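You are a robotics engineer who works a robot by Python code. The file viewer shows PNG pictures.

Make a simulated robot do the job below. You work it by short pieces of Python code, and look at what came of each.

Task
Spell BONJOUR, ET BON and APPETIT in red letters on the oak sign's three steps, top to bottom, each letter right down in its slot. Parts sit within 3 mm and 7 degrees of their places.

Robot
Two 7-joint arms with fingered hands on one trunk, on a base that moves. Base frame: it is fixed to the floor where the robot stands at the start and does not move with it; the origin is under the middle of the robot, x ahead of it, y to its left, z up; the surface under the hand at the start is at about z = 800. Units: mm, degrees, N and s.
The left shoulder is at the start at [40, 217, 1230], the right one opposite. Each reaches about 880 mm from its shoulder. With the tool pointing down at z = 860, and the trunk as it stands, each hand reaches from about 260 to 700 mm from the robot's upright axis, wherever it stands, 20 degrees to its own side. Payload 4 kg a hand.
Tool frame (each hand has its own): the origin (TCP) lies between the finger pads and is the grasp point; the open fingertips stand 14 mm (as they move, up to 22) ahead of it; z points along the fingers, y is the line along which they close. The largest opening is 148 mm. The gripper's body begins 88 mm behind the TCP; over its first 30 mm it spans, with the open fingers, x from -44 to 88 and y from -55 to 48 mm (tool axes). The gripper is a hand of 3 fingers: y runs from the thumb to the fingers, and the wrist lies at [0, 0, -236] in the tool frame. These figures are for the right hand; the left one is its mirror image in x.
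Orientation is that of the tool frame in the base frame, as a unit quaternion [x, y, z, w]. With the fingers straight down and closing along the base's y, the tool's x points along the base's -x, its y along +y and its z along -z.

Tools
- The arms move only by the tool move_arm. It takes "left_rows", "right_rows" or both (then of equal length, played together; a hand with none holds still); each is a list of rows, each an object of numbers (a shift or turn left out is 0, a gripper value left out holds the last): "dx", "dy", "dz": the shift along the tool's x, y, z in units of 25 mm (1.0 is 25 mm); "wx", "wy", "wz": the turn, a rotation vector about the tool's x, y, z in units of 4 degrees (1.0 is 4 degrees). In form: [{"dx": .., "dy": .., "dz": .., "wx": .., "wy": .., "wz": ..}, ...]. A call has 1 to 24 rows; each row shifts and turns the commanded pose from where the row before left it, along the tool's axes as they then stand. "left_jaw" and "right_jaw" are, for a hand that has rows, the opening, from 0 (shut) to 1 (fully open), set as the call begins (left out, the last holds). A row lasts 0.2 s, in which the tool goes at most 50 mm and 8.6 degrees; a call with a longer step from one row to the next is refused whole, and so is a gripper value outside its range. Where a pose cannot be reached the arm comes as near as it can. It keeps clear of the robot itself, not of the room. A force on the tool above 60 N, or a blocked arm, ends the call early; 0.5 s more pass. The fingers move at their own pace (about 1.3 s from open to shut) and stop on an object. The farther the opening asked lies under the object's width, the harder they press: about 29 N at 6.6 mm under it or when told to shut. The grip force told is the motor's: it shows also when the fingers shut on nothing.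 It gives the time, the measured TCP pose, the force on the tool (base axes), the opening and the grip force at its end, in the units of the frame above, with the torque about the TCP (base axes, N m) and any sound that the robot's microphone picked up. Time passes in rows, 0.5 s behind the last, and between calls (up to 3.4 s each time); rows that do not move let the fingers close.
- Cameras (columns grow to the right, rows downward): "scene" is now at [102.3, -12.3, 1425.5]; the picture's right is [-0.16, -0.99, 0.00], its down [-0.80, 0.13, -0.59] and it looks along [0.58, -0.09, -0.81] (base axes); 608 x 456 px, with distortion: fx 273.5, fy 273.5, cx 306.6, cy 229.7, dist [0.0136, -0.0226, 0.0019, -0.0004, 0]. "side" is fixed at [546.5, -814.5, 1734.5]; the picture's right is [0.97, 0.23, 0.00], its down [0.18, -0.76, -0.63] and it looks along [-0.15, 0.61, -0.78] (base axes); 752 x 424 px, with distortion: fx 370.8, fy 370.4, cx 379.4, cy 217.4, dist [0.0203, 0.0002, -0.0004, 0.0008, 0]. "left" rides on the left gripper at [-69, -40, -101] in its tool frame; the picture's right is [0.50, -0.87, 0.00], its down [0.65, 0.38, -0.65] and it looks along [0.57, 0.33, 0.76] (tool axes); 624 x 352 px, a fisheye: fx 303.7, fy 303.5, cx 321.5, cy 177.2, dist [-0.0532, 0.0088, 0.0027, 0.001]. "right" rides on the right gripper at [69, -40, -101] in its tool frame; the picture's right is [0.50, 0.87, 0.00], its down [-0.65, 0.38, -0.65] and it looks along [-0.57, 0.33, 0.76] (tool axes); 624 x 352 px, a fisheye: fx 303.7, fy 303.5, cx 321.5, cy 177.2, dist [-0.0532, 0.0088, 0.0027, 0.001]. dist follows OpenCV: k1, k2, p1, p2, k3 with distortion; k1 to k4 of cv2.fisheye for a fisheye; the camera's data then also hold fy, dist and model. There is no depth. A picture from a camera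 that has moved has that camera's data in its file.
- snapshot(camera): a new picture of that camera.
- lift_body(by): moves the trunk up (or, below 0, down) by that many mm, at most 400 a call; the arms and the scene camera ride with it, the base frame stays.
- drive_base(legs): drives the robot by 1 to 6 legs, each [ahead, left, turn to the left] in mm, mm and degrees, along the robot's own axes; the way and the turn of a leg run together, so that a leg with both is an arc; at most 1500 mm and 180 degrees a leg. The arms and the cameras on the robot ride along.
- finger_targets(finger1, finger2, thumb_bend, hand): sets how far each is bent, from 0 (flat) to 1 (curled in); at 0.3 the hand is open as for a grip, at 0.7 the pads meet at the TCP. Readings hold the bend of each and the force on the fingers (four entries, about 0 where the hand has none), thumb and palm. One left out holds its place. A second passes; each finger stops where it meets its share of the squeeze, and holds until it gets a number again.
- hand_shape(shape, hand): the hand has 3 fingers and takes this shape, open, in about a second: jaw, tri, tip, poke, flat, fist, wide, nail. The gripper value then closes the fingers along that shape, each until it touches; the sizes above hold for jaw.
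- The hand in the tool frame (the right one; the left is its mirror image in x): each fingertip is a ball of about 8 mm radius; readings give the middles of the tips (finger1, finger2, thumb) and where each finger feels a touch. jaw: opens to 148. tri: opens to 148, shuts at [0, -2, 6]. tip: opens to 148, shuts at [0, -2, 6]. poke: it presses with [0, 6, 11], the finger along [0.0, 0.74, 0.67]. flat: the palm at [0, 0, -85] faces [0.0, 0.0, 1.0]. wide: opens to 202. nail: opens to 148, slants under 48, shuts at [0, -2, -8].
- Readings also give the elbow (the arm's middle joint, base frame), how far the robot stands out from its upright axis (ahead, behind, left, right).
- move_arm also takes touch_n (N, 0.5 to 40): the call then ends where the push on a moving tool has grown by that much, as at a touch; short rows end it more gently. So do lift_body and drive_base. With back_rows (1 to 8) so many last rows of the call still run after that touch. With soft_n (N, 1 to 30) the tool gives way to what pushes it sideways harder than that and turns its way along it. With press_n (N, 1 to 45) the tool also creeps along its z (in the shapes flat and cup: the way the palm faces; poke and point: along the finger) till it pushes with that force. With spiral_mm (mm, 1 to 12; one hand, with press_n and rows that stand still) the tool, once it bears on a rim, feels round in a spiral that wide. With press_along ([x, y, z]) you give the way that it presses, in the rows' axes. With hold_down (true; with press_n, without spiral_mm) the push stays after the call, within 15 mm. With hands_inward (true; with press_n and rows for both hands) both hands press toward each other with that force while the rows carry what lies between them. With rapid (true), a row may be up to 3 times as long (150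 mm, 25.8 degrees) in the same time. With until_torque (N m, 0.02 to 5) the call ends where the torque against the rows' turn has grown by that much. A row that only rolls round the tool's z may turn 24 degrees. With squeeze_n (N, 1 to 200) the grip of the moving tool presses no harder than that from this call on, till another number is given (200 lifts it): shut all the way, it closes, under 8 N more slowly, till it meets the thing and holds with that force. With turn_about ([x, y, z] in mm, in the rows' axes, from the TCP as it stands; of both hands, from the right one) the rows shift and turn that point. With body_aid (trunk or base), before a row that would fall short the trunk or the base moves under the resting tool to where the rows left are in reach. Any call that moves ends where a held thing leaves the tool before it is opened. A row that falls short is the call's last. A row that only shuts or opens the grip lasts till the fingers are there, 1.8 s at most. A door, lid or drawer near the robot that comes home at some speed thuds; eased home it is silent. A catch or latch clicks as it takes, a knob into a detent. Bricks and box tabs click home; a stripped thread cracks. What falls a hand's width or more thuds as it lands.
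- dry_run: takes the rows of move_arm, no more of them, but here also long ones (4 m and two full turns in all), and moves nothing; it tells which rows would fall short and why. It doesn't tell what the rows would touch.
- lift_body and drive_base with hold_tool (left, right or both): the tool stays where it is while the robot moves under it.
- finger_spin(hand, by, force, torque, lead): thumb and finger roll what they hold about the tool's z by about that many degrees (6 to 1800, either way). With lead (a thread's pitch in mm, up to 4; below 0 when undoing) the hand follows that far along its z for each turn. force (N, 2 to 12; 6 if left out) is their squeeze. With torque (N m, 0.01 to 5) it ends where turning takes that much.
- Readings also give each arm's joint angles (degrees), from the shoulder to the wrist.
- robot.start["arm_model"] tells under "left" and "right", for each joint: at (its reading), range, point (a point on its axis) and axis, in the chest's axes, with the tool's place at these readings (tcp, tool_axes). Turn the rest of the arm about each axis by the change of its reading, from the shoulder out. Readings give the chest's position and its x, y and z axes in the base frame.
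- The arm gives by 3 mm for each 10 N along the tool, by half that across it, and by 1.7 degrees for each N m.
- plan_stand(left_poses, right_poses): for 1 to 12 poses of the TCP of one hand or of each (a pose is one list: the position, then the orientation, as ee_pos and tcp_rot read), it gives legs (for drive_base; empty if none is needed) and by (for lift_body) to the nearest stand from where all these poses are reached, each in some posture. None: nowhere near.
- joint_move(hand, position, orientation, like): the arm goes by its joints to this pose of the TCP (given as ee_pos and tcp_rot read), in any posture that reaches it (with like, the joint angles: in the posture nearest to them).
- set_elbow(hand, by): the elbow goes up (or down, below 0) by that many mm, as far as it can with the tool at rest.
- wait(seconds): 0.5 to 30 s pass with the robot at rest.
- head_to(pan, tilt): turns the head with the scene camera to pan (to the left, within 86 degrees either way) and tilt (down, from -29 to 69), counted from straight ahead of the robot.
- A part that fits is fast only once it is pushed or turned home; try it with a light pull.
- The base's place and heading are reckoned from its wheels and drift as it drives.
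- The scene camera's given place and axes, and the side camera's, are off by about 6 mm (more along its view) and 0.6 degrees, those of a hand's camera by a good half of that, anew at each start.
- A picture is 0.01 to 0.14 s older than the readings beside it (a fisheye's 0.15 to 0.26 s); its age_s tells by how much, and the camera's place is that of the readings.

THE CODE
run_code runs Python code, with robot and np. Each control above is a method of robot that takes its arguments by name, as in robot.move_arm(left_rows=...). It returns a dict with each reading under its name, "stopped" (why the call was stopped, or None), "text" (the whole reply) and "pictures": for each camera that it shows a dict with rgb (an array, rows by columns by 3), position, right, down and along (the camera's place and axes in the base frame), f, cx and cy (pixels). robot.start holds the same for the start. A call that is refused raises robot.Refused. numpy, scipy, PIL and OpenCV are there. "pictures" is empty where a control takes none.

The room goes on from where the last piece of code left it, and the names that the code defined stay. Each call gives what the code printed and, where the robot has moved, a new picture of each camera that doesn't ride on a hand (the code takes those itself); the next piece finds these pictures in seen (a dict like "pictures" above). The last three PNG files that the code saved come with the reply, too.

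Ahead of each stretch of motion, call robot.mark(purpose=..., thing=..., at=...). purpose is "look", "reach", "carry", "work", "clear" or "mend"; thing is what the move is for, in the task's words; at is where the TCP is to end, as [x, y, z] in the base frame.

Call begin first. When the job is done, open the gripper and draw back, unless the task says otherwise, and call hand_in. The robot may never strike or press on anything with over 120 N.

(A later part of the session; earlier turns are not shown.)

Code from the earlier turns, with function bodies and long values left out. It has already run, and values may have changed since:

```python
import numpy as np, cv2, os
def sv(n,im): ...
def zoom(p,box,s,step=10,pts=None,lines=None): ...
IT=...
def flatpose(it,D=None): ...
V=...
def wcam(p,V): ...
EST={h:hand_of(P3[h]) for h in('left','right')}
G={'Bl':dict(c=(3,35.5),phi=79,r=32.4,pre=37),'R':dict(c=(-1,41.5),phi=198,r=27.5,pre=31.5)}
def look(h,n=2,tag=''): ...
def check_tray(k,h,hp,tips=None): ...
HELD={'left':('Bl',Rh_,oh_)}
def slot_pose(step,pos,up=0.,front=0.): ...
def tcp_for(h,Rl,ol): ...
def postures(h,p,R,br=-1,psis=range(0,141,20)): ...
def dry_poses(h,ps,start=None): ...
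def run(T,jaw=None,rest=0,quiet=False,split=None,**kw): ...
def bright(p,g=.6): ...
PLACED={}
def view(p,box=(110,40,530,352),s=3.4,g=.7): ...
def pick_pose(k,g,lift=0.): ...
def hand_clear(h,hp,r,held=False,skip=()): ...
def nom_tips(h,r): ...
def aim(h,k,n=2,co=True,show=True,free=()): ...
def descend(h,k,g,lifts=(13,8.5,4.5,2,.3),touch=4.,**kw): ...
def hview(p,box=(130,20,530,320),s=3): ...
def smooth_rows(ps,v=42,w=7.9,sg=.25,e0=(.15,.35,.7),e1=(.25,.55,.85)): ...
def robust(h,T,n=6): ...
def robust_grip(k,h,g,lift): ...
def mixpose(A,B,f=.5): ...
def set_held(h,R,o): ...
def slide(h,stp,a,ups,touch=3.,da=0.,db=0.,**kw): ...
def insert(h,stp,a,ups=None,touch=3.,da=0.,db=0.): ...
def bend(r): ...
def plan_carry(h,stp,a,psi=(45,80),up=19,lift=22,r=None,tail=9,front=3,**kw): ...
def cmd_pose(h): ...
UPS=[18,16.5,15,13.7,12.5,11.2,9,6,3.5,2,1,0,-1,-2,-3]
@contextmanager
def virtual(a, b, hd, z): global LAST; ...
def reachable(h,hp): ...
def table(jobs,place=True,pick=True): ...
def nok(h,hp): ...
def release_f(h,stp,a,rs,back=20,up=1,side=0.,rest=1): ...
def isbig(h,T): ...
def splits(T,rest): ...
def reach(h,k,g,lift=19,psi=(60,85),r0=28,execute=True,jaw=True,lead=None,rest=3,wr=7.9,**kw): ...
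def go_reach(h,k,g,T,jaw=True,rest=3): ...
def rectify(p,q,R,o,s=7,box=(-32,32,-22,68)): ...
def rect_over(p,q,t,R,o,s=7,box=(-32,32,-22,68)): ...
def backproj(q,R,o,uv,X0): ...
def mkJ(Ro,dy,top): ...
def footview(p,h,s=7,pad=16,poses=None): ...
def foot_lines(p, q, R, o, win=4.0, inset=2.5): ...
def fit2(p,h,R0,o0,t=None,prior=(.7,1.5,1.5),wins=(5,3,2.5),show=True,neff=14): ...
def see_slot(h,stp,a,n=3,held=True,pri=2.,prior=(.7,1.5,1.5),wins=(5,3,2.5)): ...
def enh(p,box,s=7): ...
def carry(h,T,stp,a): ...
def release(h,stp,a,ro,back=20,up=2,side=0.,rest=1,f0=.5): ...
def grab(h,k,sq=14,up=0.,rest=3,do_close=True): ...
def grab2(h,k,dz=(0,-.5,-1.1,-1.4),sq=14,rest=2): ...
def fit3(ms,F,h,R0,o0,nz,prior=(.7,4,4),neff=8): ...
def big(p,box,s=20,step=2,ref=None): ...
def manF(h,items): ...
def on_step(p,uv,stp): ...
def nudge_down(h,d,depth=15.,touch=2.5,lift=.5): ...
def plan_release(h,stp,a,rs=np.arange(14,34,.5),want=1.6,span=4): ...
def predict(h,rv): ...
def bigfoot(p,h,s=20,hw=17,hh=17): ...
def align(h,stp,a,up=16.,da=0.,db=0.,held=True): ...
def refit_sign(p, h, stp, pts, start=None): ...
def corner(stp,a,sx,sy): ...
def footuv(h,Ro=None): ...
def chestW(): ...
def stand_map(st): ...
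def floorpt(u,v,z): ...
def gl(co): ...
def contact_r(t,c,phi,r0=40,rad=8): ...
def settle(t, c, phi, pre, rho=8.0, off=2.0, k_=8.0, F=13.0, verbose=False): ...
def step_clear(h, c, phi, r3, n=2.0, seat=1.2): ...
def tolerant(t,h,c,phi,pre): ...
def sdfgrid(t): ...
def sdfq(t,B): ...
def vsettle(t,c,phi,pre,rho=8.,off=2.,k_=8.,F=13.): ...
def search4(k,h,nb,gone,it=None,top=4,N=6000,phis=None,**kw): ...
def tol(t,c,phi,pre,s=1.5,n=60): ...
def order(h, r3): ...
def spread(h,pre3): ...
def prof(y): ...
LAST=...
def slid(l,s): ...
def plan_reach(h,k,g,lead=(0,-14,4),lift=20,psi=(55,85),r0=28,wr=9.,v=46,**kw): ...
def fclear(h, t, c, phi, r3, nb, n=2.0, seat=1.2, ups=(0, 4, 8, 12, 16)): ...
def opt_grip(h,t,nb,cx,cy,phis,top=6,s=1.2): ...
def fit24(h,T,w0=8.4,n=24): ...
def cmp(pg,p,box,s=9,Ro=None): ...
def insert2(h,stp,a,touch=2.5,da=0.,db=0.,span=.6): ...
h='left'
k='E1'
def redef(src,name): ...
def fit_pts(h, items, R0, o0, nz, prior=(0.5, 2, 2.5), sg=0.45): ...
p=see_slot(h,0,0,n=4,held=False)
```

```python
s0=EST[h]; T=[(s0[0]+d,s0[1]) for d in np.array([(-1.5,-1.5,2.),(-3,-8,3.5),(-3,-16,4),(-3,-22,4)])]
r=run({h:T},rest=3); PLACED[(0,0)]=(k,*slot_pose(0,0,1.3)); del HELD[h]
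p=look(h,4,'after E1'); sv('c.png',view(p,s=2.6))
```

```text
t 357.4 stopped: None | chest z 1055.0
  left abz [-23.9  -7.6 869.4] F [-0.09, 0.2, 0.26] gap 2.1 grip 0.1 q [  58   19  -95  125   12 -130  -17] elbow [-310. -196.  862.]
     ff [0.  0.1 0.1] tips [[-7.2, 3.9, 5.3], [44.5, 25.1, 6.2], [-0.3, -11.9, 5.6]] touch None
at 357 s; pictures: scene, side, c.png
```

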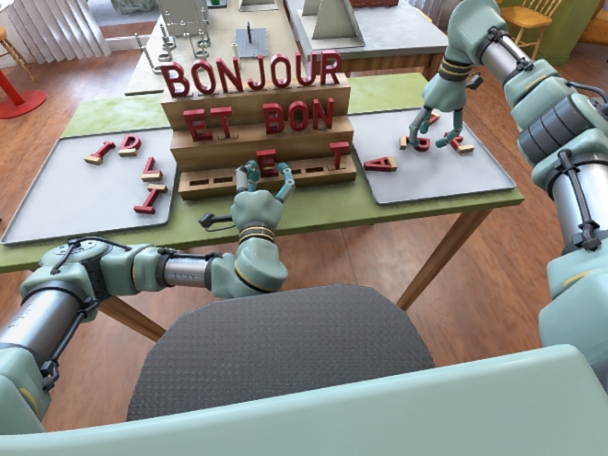

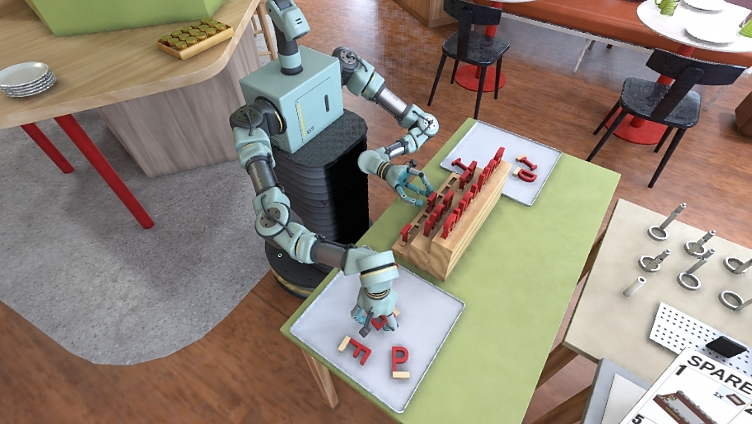

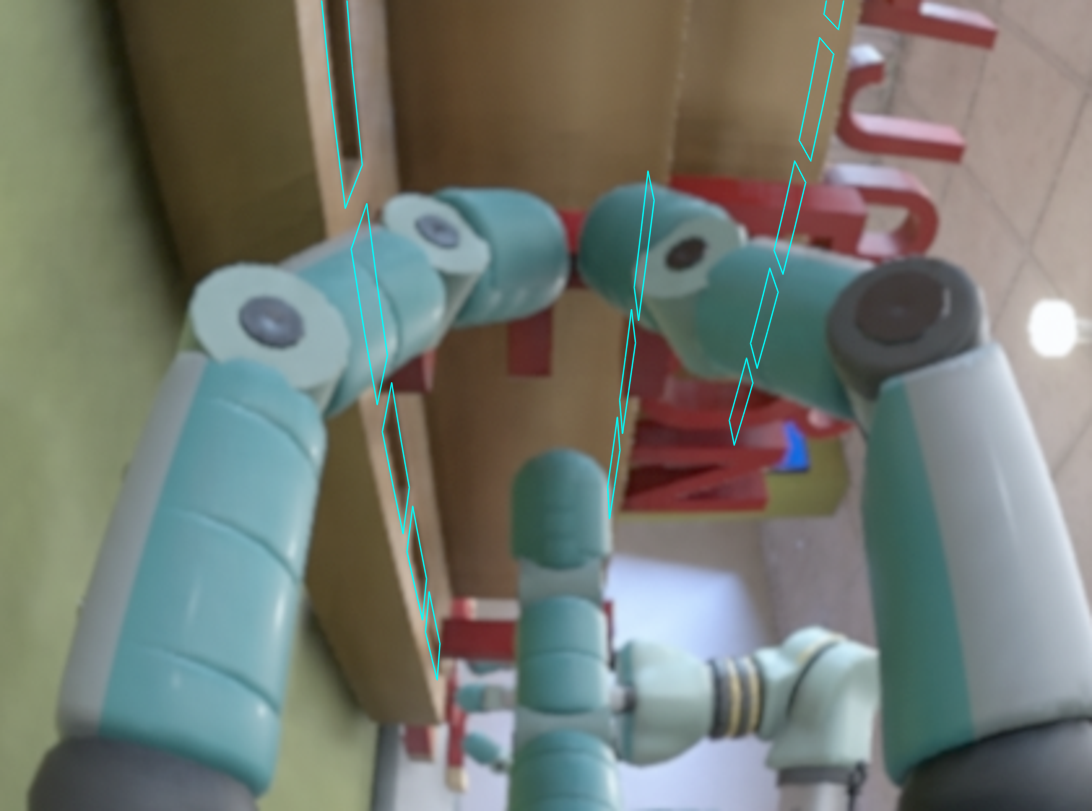

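```python
h='left'; k='T1'; G[k]=dict(G['T2']); g=G[k]
table([('left','T1',g['c'],90,0,1)])
postures(h,*pick_pose(k,g,20),psis=(40,60,80,100,120))
print(check_tray(k,h,pick_pose(k,g),nom_tips(h,24)), hand_clear(h,pick_pose(k,g),24,skip=(k,'table')))
T=plan_reach(h,k,g,lead=(-4,-12,8),lift=20,psi=(62,88),r0=30)
print(dry_poses(h,T if len(T)<=24 else T[:23]+T[-1:],EST[h]))
```

```text
l T1 90 (0, 1) | pick psi 60-120 q4 97 q7 93..52 | place psi 50-120 q4 111 q7 -73..17 | back psi 50-90 q
  psi 60 [  67.   40.  -50.   97.  141. -156.   98.] margin 8.0 clear (129, 62)
  psi 80 [  83.   46.  -76.   97.  129. -123.   77.] margin 35.0 clear (157, 62)
  psi 100 [ 102.   46. -105.   97.  128.  -99.   64.] margin 36.0 clear (170, 62)
  psi 120 [ 118.   40. -131.   97.  132.  -79.   52.] margin 16.0 clear (158, 62)
(array([3.9, 3.9, 6.7]), [[-20.8, 39.0, -5.4], [20.8, 39.0, -5.4], [-0.0, 75.0, -5.4]]) (0.5, 'table')
cost 24.2 {'rows': 18.0, 'len': 3.5, 'joints': 2.6, 'bend': 0.1} psi 72 extra 0 q [  78   44  -65   97  135 -137   85] x [-36  -8  88 -13   1  10 -19 -15   9   0  -2  -5  -2  -4   7   0   1  -3]
0 [-31 -19 878] z [ 0.05  1.   -0.03] [  57   20  -93  129   14 -132  -17] psi 73 arm (3, 28) hand (13.9, 'table') err 0
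3 [-80 -18 885] z [ 0.1   0.95 -0.31] [  54   28  -73  139   38 -128  -12] psi 65 arm (23, 50) hand (24.2, 'sign') err 0
6 [-139  -19  881] z [ 0.04  0.82 -0.57] [  51   30  -52  140   72 -142    7] psi 54 arm (83, 59) hand (30.2, 'sign') err 0
9 [-189  -18  870] z [-0.06  0.66 -0.75] [  59   36  -51  134   98 -150   39] psi 59 arm (110, 82) hand (28.9, 'sign') err 0
12 [-221  -18  862] z [-0.12  0.46 -0.88] [  69   41  -58  124  113 -146   60] psi 66 arm (130, 83) hand (25.4, 'sign') err 0
15 [-242  -19  864] z [-0.1   0.23 -0.97] [  76   42  -63  111  126 -141   74] psi 70 arm (143, 74) hand (29.3, 'sign') err 0
18 [-264  -17  854] z [-0.02  0.03 -1.  ] [  79   44  -66   99  133 -136   83] psi 72 arm (149, 69) hand (28.3, 'T1') err 1
20 [-269  -17  837] z [-0.  0. -1.] [  76   44  -65   97  132 -135   83] psi 72 arm (147, 62) hand (13.6, 'T1') err 1
min clearance (18.0, 'sign') rows 21 min margin [91. 43. 54.  3. 31. 14. 88.] max step 11.0 arm [ 3 28]
every row is in reach
at 357 s; pictures: scene, side
```

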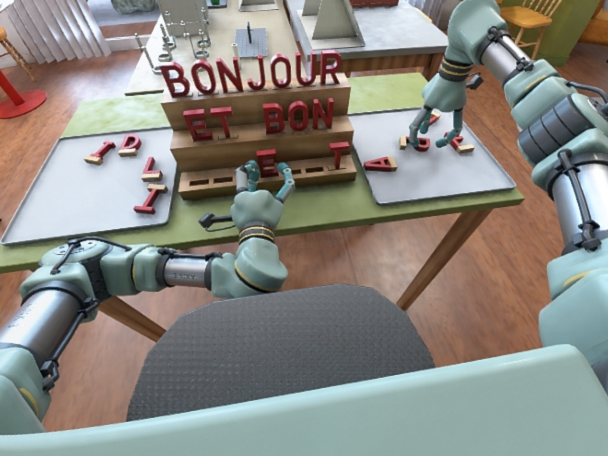

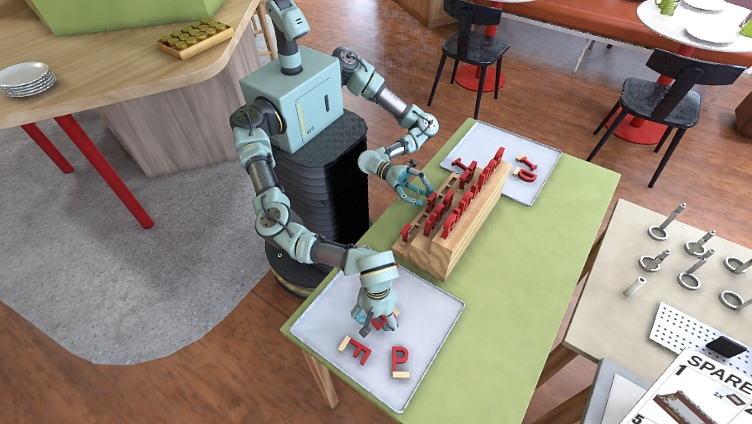

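```python
go_reach(h,k,g,T,jaw=True,rest=3)
p=aim(h,k)
print(check_tray(k,h,pick_pose(k,g)))
Rl,ol=flatpose(IT[k])
sv('b.png',rect_over(p,wcam(p,V),'T',Rl,ol,7)); sv('a.png',zoom(bright(p,.75),(100,0,560,352),2,0))
```

```text
t 362.3 stopped: None | chest z 1054.8
  left abz [-269.8  -16.2  836.4] F [0.21, 0.1, 0.22] gap 30.5 grip 0.0 q [  79   45  -70   97  131 -130   81] elbow [-461. -218. 1014.]
     ff [0.1 0.  0. ] tips [[-20.9, 11.7, 6.3], [21.3, 11.5, 6.2], [0.2, -23.9, 5.7]] touch None
 aim [(None, 39, 0.19), ('T1', 122, 0.25), ('L', 79, 0.29), ('I', 52, 0.12)] 
   pic [ 0.2  0.3  1.3  0.1 -0.  -0.2] sd [0.3 0.2 0.2] off plan [-1.5  0.2  0.1] [-0.1 -0.3  0.1] letter moved {'T1': array([ 0.7,  0.2, -0. ])}
(array([3.6, 3.5, 6.6]), [[-20.9, 39.3, -5.7], [21.3, 39.5, -5.6], [0.2, 74.9, -5.1]])
at 362 s; pictures: scene, side, b.png, a.png
```

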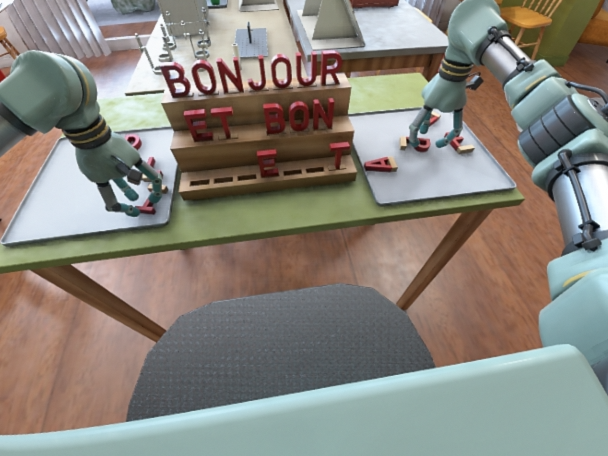

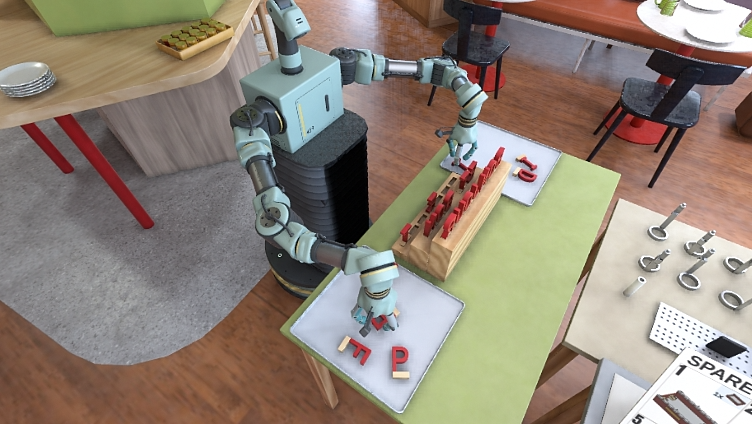

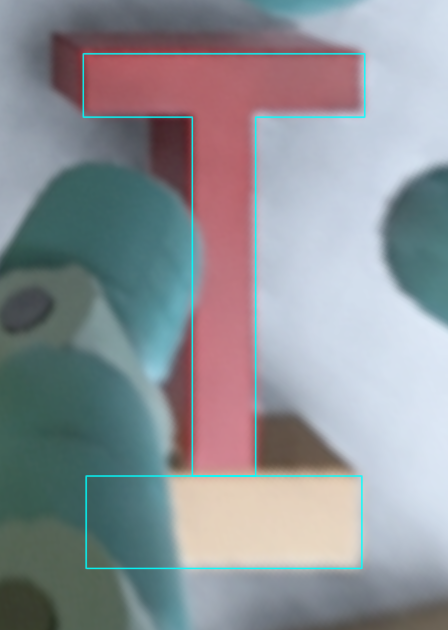

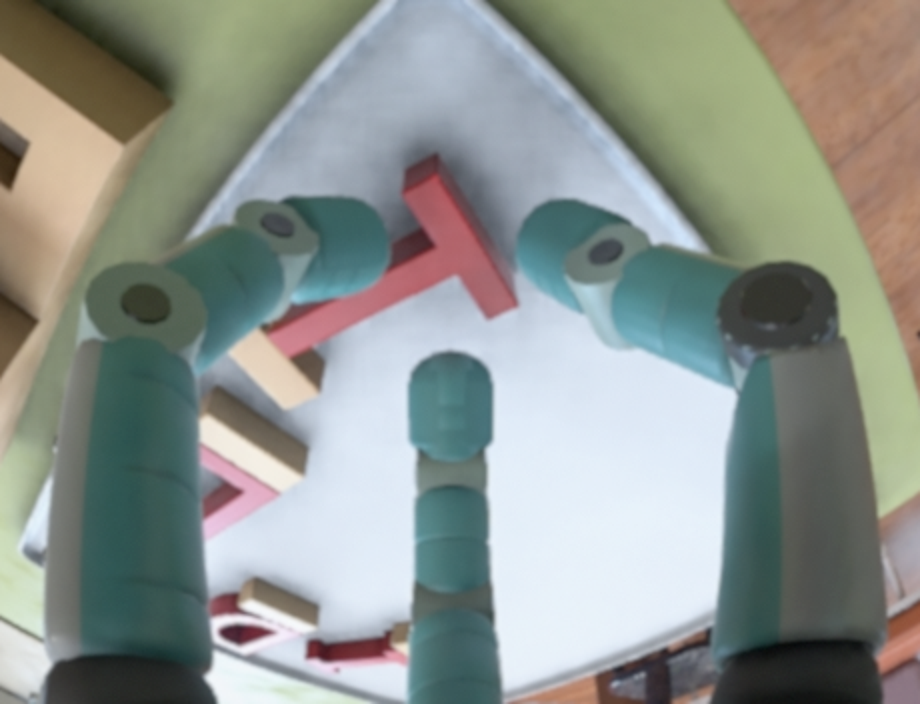

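```python
r=descend(h,k,g,lifts=(13,8.5,4.5,1.5))
if not r['stopped']:
    p=grab2(h,k,dz=(-.2,-.6,-1,-1.3),sq=12)
```

```text
t 363.6 stopped: None | chest z 1054.8
  left abz [-267.3  -15.5  819.7] F [0.0, -0.6, 0.4] gap 30.2 grip 0.0 q [  77   44  -69   97  128 -128   80] elbow [-456. -217. 1002.]
     ff [0.2 0.1 0.2] tips [[-20.9, 11.7, 6.3], [21.3, 11.5, 6.2], [0.2, -23.9, 5.7]] touch [None, None, [-3.4, -26.3, 14.7]]
t 365.1 stopped: None | chest z 1054.8
  left abz [-266.9  -15.   818.1] F [-0.34, 0.55, 2.53] gap 13.0 grip 12.3 q [  77   44  -69   97  128 -128   80] elbow [-456. -217. 1002.]
     ff [ 9.4  9.2 13.7] tips [[-10.1, 6.8, 5.1], [11.1, 7.7, 5.3], [-0.5, -12.5, 5.6]] touch [[-6.9, 5.1, 5.4], [7.4, 5.8, 4.9], [-0.5, -9.6, 6.9]]
 grab T1 [(None, 31)] hand off plan [0.8 0.3 1.8]
   shift in closing [-0.  -1.2  0. ] [ 0.   0.  -0.3]
 fit2 red 33 pts 0.08 px bias -0.3/-0.2 foot [('bot', 0.2), ('bot', -0.3), ('top', 0.1), ('top', -0.1), ('R', 0.2)] moved [-1.8  1.1 -1. ] [-1.  -0.   1.8]
   TCP in letter [-0.2 52.2  0.7] tips in letter [[-10.0, 45.3, -4.8], [11.2, 44.9, -4.7], [-0.9, 64.9, -4.6]] bend [0.68, 0.68, 0.67]
at 365 s; pictures: scene, side, b.png
```

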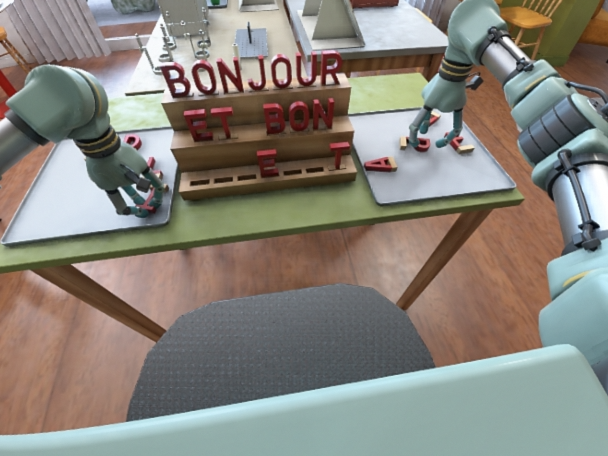

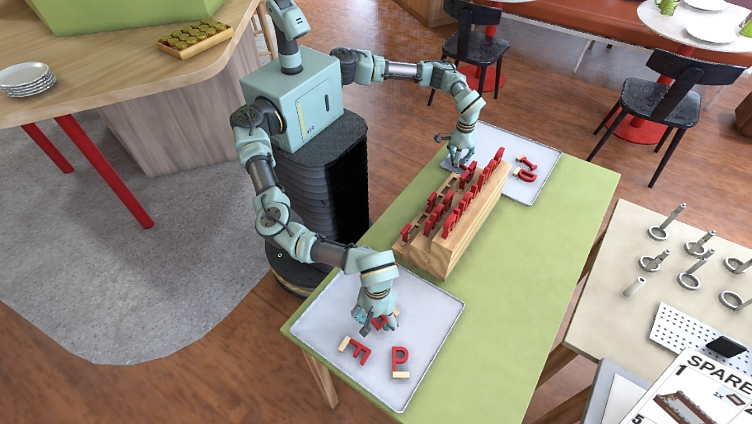

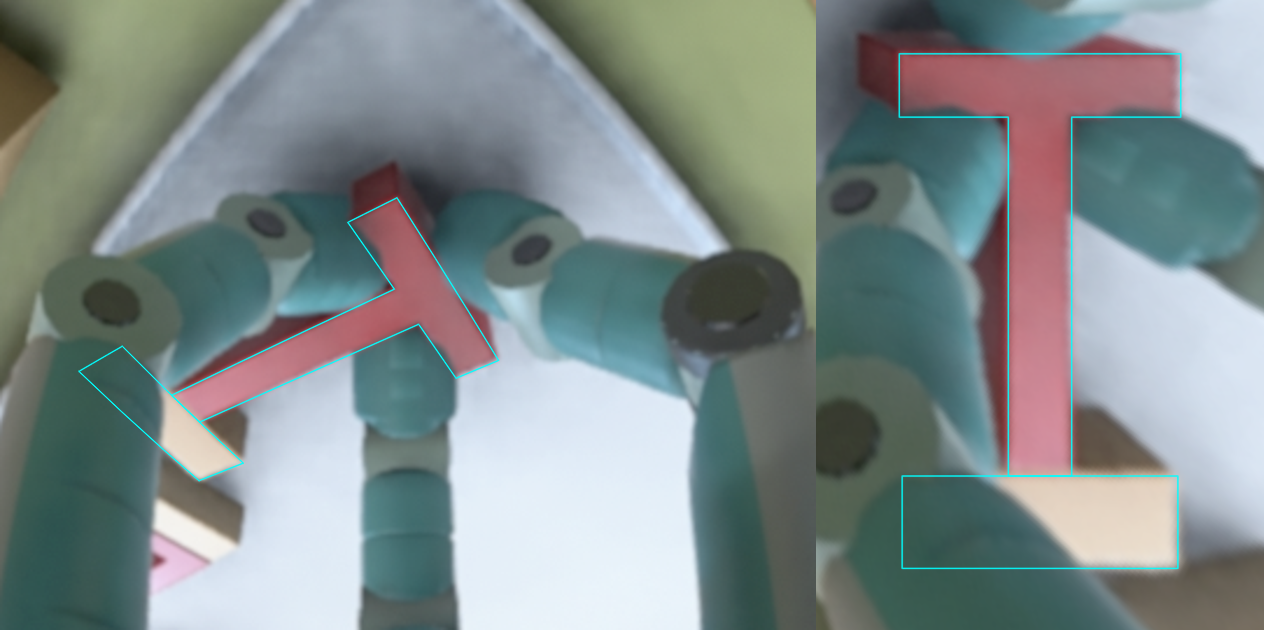

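```python
T=plan_carry(h,0,1,psi=(62,86),gens=90,cmin=24,wr=8.4)
T=fit24(h,T); print(len(T),dry_poses(h,T if len(T)<=24 else T[:23]+T[-1:],EST[h]))
r3=np.linalg.norm(np.array(LAST[h+'_fingertips'])[:,:2],axis=1)
gp=tcp_for(h,*slot_pose(0,1,1.2)); print(hand_clear(h,gp,r3))
```

```text
cost 30.2 {'rows': 22.6, 'len': 5.0, 'joints': 2.4, 'bend': 0.2} psi 86 extra 0 q [  72    4 -102  115   37 -147  -25] x [  5 -70  84   0   6  -6  14  -4 -14   5   7   0  10  -8  11   0   1  -4]
0 [-267  -17  823] z [-0.01  0.   -1.  ] [  78   45  -69   97  128 -129   80] psi 75 arm (148, 57) hand (5.7, 'table') err 0
3 [-255  -18  847] z [-0.07  0.12 -0.99] [  80   44  -69  105  126 -132   77] psi 75 arm (149, 64) hand (13.2, 'sign') err 0
6 [-227  -18  866] z [-0.14  0.32 -0.94] [  80   41  -69  116  120 -137   70] psi 74 arm (144, 77) hand (18.7, 'sign') err 0
9 [-190  -16  884] z [-0.14  0.51 -0.85] [  78   37  -68  125  113 -143   60] psi 73 arm (134, 95) hand (33.1, 'sign') err 0
12 [-142  -12  895] z [-0.07  0.68 -0.73] [  73   32  -66  131  102 -148   45] psi 69 arm (114, 106) hand (39.1, '@E1') err 1
15 [-75 -15 910] z [ 0.05  0.79 -0.61] [  68   23  -64  134   91 -152   24] psi 64 arm (85, 74) hand (29.3, '@E1') err 1
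18 [ -6 -16 923] z [ 0.15  0.87 -0.46] [  66   15  -69  133   70 -146   -3] psi 63 arm (61, 56) hand (24.4, '@E1') err 1
21 [ 37  -5 924] z [ 0.14  0.95 -0.26] [  72   11  -86  127   51 -138  -17] psi 76 arm (46, 71) hand (19.1, '@E1') err 1
24 [ 50   8 914] z [ 0.05  1.   -0.04] [  74    6 -100  118   41 -144  -22] psi 85 arm (31, 66) hand (8.8, '@E1') err 1
27 [ 51  13 902] z [0.02 1.   0.03] [  73    4 -105  113   38 -146  -23] psi 88 arm (36, 47) hand (3.4, '@E1') err 1
min clearance (3.4, '@E1') rows 28 min margin [90. 27. 42. 10. 34. 12. 91.] max step 9.0
24 every row is in reach
(7.6, '@E1')
at 365 s; pictures: scene, side
```

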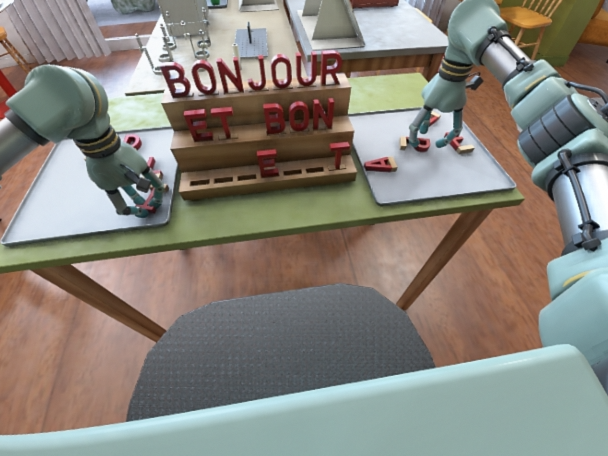

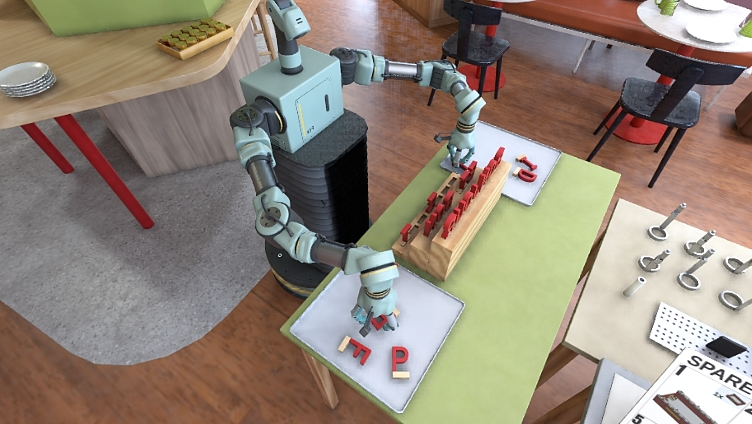

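```python
print([hand_clear(h,tcp_for(h,*slot_pose(0,1,u)),r3) for u in (26,22,19,16,12,8,4,1)])
p=carry(h,T,0,1)
```

```text
[(3.5, '@E1'), (3.4, '@E1'), (3.4, '@E1'), (3.4, '@E1'), (3.4, '@E1'), (4.2, '@E1'), (5.9, '@E1'), (7.7, '@E1')]
t 371.0 stopped: None | chest z 1051.3
  left abz [ 50.2  12.5 901.8] F [0.01, 0.08, -0.3] gap 12.0 grip 12.3 q [  75    4 -106  114   41 -148  -20] elbow [-217. -142.  950.]
     ff [10.2 11.1 14.8] tips [[-11.0, 6.0, 4.8], [10.8, 5.9, 5.2], [-0.5, -12.5, 5.6]] touch [[-8.5, 3.7, 6.7], [9.6, 3.4, 6.1], [0.0, -8.5, 5.6]]
 fit2 red 30 pts 0.15 px bias 0.3/0.3 foot [('bot', 0.6), ('bot', -2.2), ('top', 0.2), ('top', -0.2), ('R', -0.0)] moved [ 1.7  0.  -0.3] [-1.3  0.9 -1.6]
 sign 98 pts 0.09 px pic [ 0.5  1.1  2.2  0.1 -0.   0.1] sd [0.5 0.3 0.1] off plan [ 1.  -1.4 -1.8]
    foot bottom vs slot mouth (a,b,z) [-0.6  0.5  5.1] tilt about a,b,z [ 1.6  0.5 -0.1]
at 371 s; pictures: scene, side, b.png, a.png
```

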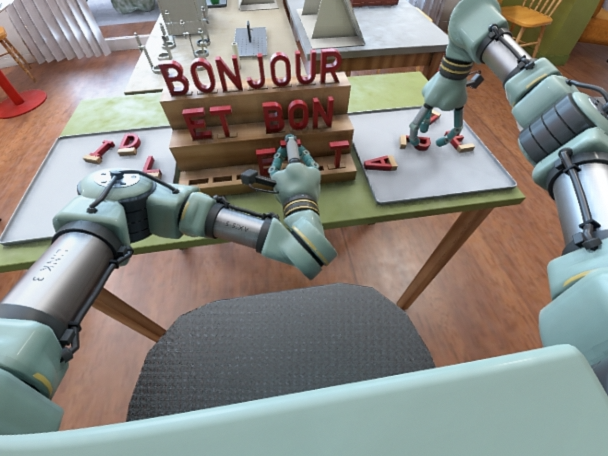

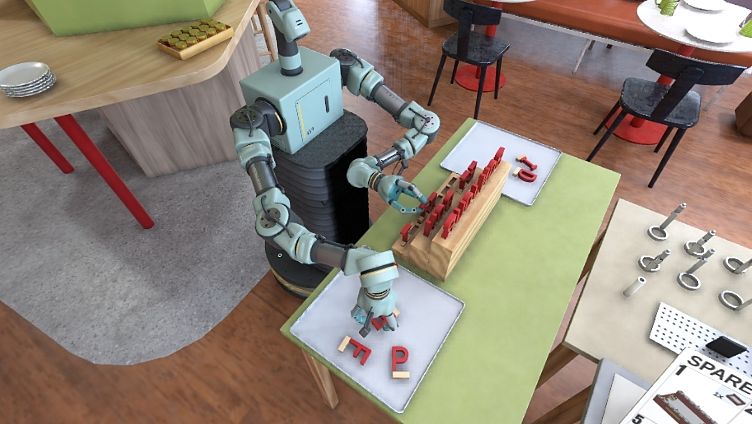

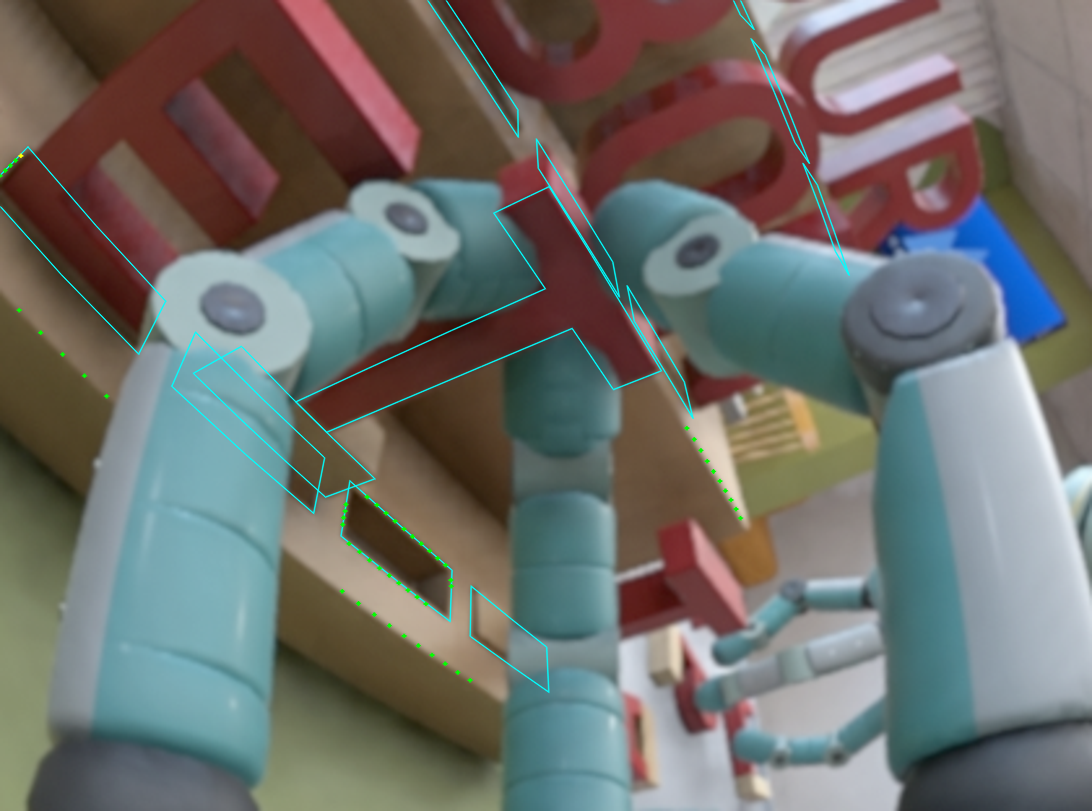

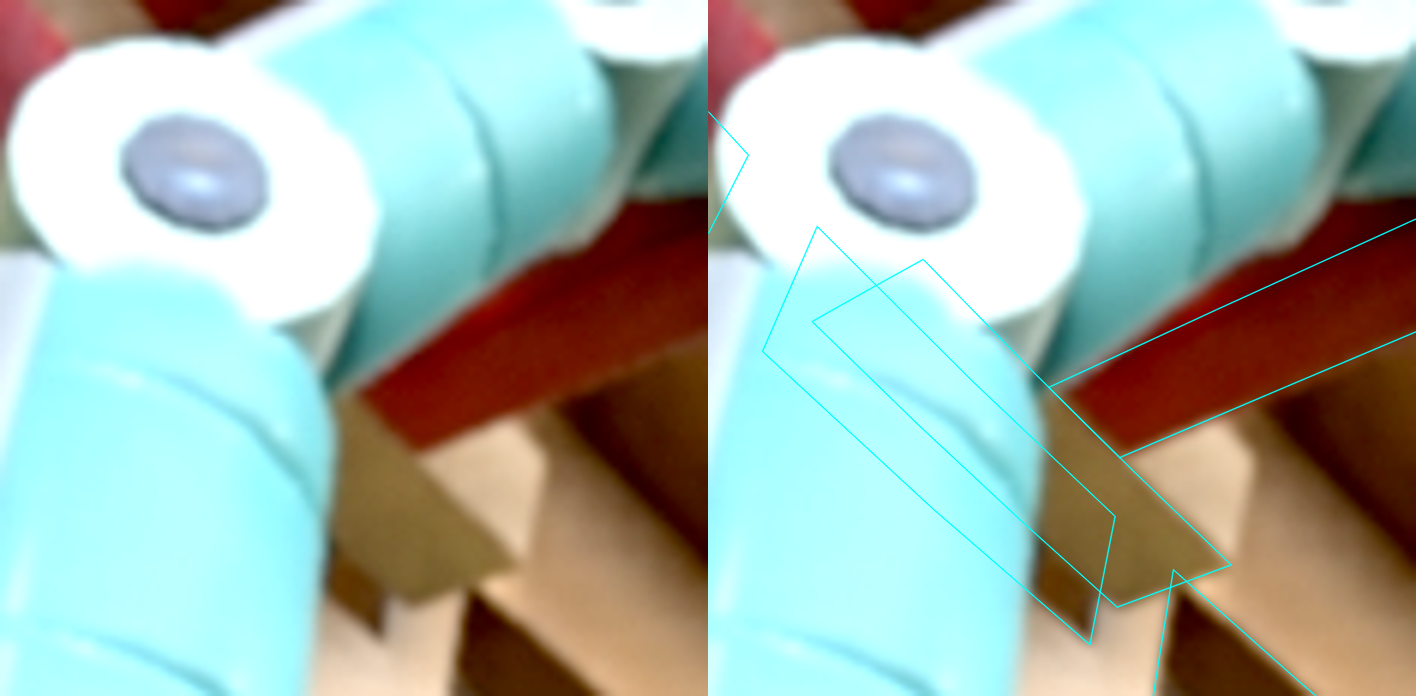

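```python
p=align(h,0,1,up=15.,da=.4,db=.6,held=True)
```

```text
t 372.1 stopped: None | chest z 1056.3
  left abz [ 50.4  15.6 897.9] F [-0.19, -0.17, -0.7] gap 12.5 grip 12.0 q [  75    4 -106  114   42 -147  -19] elbow [-216. -141.  956.]
     ff [10.1 11.2 15.1] tips [[-11.0, 6.0, 4.8], [10.8, 5.9, 5.2], [-0.5, -12.5, 5.6]] touch [[-8.6, 3.1, 6.9], [9.2, 3.4, 5.6], [0.4, -8.4, 6.4]]
 fit2 red 30 pts 0.30 px bias 0.2/0.1 foot [('top', 0.2), ('top', -0.2), ('R', -0.1)] moved [-0.2  0.4  0.1] [0.  0.1 0.2]
 sign 96 pts 0.12 px pic [ 0.7  1.1  0.7  0.1 -0.   0. ] sd [0.5 0.3 0.1] off plan [-1.   0.8 -0.2]
    foot bottom vs slot mouth (a,b,z) [-0.4  1.   1.7] tilt about a,b,z [-0.3 -0.3  0.4]
at 372 s; pictures: scene, side, a.png, b.png
```

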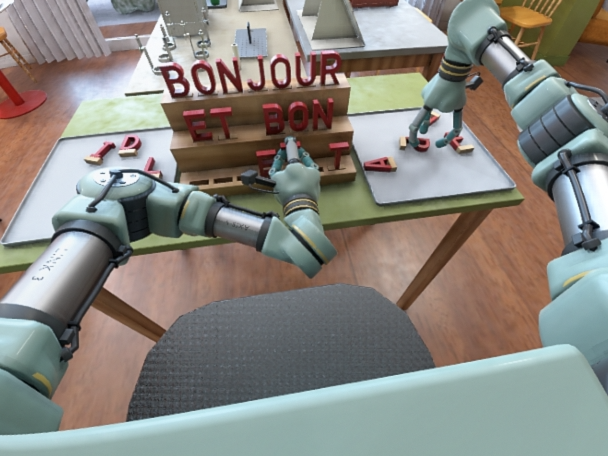

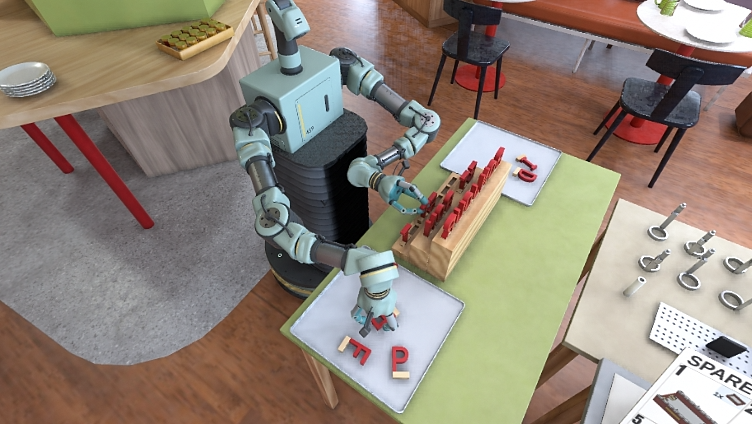

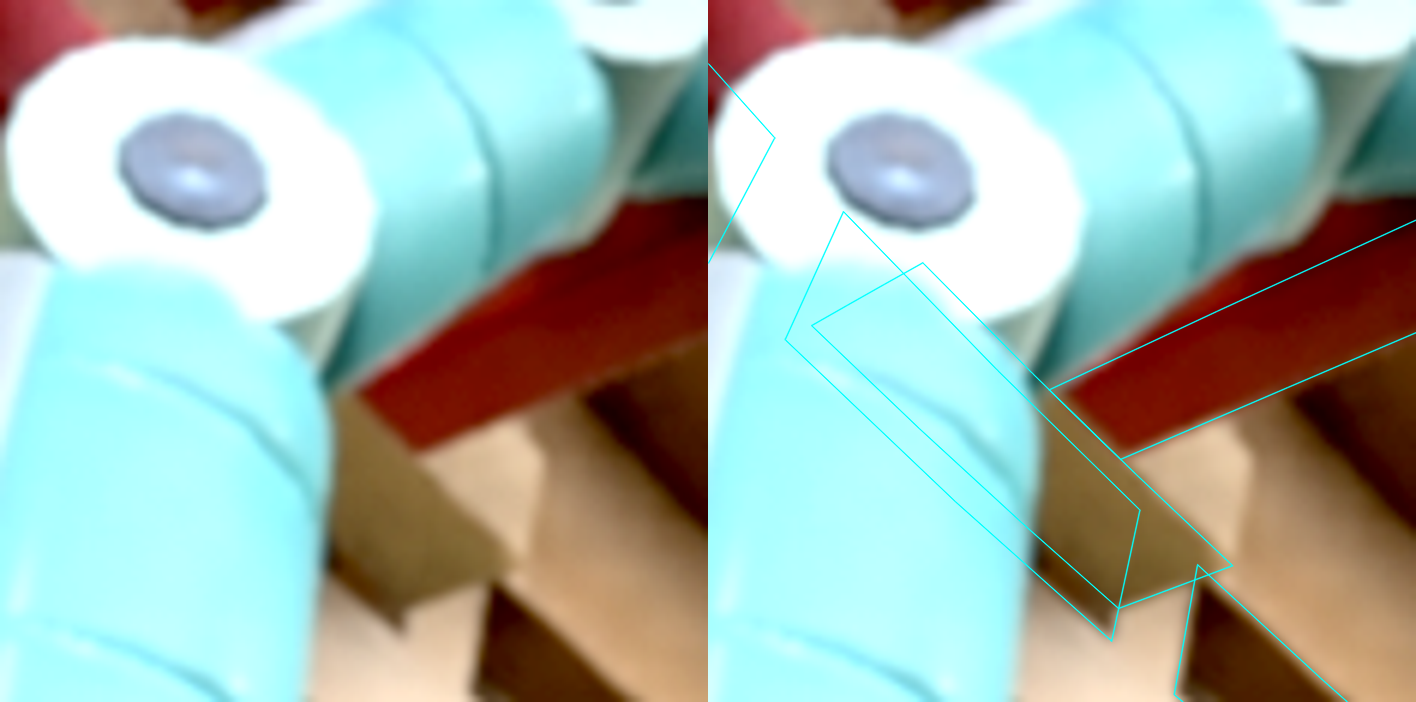

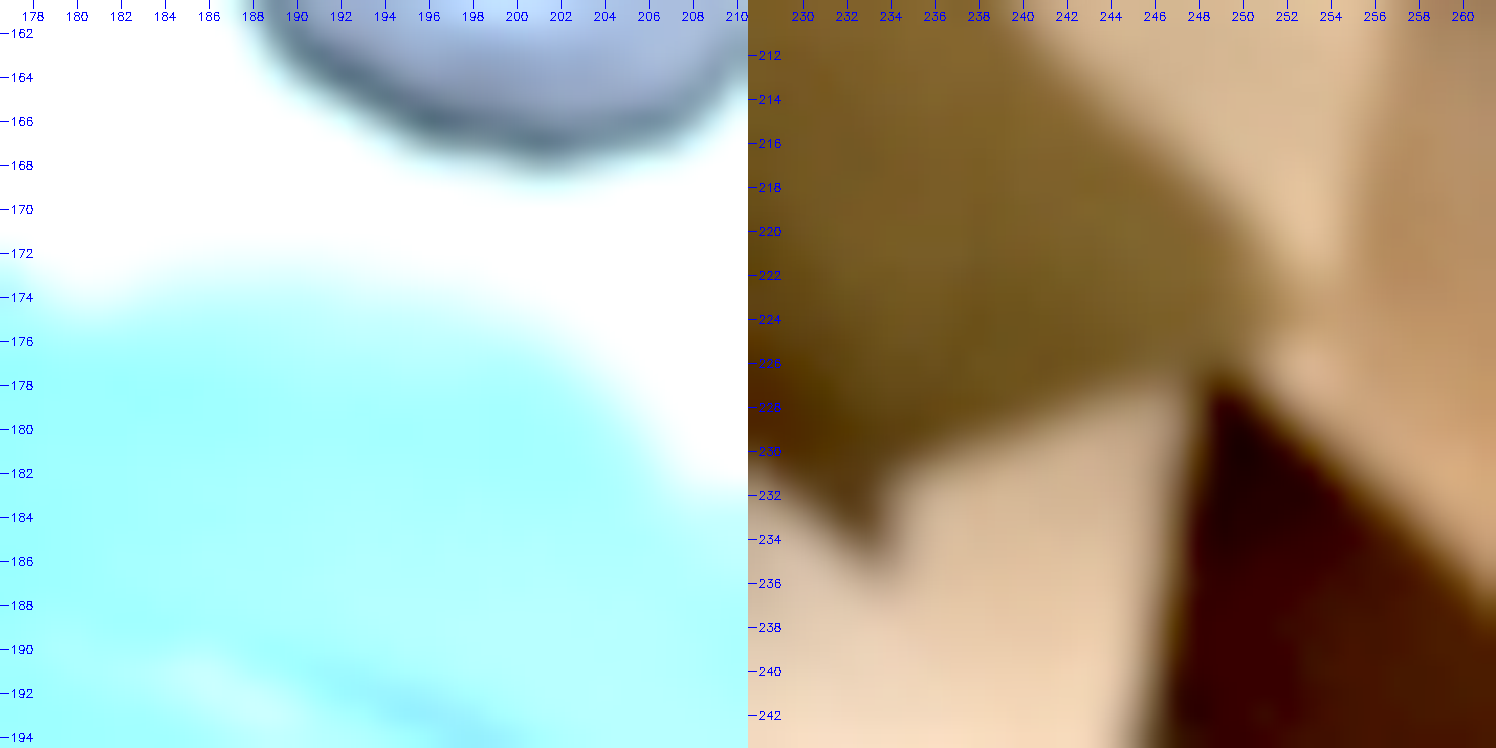

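```python
r=insert(h,0,1,ups=[14.6,13.9,13.1,12.3,11.3,10,8,6,4,2.6,1.6,.8,0,-.8],touch=3.,da=.4,db=.5)
p=see_slot(h,0,1,n=4,held=True); sv('a.png',footview(p,h,6))
```

```text
t 375.7 stopped: stopped in row 14 (left hand): the force on the tool changed by as much as was asked; the commanded pose now lies on the row's line, as far along as the tool got | chest z 1056.3
  left abz [ 53.3  13.9 886.4] F [0.4, 0.5, 1.3] gap 13.2 grip 12.1 q [  74    3 -108  112   40 -146  -19] elbow [-212. -144.  945.]
     ff [ 9.7 10.9 15.8] tips [[-11.0, 4.3, 4.7], [10.8, 5.9, 5.2], [-0.1, -13.6, 6.1]] touch [[-9.1, 2.2, 7.8], [8.8, 2.6, 7.6], [0.3, -8.7, 6.4]]
!! left stopped in row 14 (left hand): the force on the tool changed by as much as was asked; the commanded pose now lies on the row's line, as far along as the tool got off by [0.95 0.38 5.38]
   went down 11.5 -> foot bottom at -9.8
 fit2 red 32 pts 0.30 px bias -0.0/-0.0 foot [('top', 0.1), ('top', -0.1), ('R', -0.0)] moved [-0.9 -0.4 -1. ] [-1.   1.1  0.8]
 sign 72 pts 0.1 px pic [-1.   1.6  1.2  0.   0.1  0.1] sd [0.6 0.4 0.2] off plan [ 0.2 -0.5 -2.7]
    foot bottom vs slot mouth (a,b,z) [  0.1  -0.2 -10.3] tilt about a,b,z [-0.6  1.1 -0. ]
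at 376 s; pictures: scene, side, a.png
```

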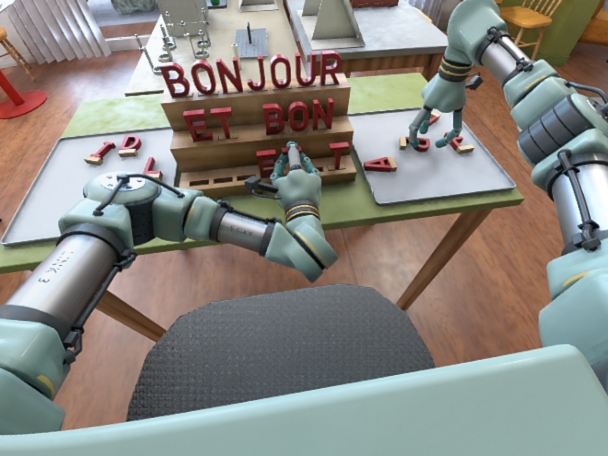

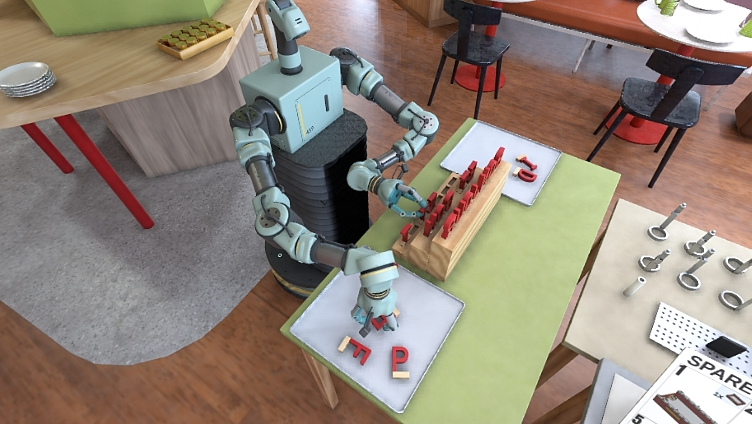

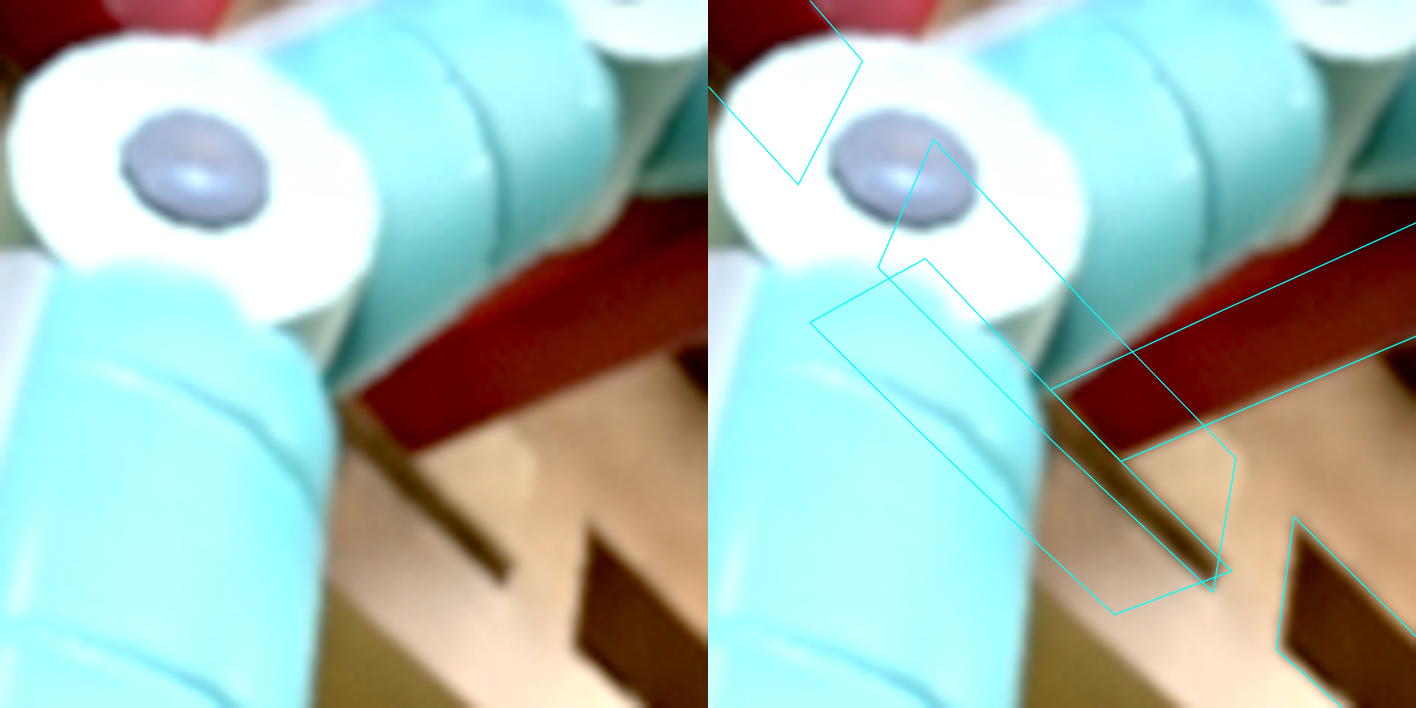

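```python
EST[h]=cmd_pose(h); rel=plan_release(h,0,1); s0=EST[h]
T=[(s0[0]+[rel[1]*f,-b,rel[2]*f],s0[1]) for b,f in((0,.5),(.3*21,.9),(.75*21,1),(21,1))]
d=dry_poses(h,T,EST[h]); print(d); assert d=='every row is in reach'
r=release(h,0,1,rel[0],back=21,up=max(rel[2],1.5),side=rel[1],rest=3)
p=look(h,4,'after T1'); sv('c.png',view(p,s=2.6)); sv('a.png',big(p,(210,140,280,210),14,5))
```

```text
release r 22.5 shift 0.0 0.0 own 2.0 step 20.5 nb 2.4
every row is in reach
t 378.0 stopped: None | chest z 1056.3
  left abz [ 53.1  -6.8 887.9] F [0.0, 0.0, 0.37] gap 28.4 grip 0.1 q [  70    4 -104  115   40 -152  -20] elbow [-215. -155.  923.]
     ff [0.  0.1 0.1] tips [[-19.0, 10.5, 5.9], [18.8, 11.3, 5.7], [-0.2, -22.4, 6.1]] touch None
at 378 s; pictures: scene, side, c.png, a.png
```

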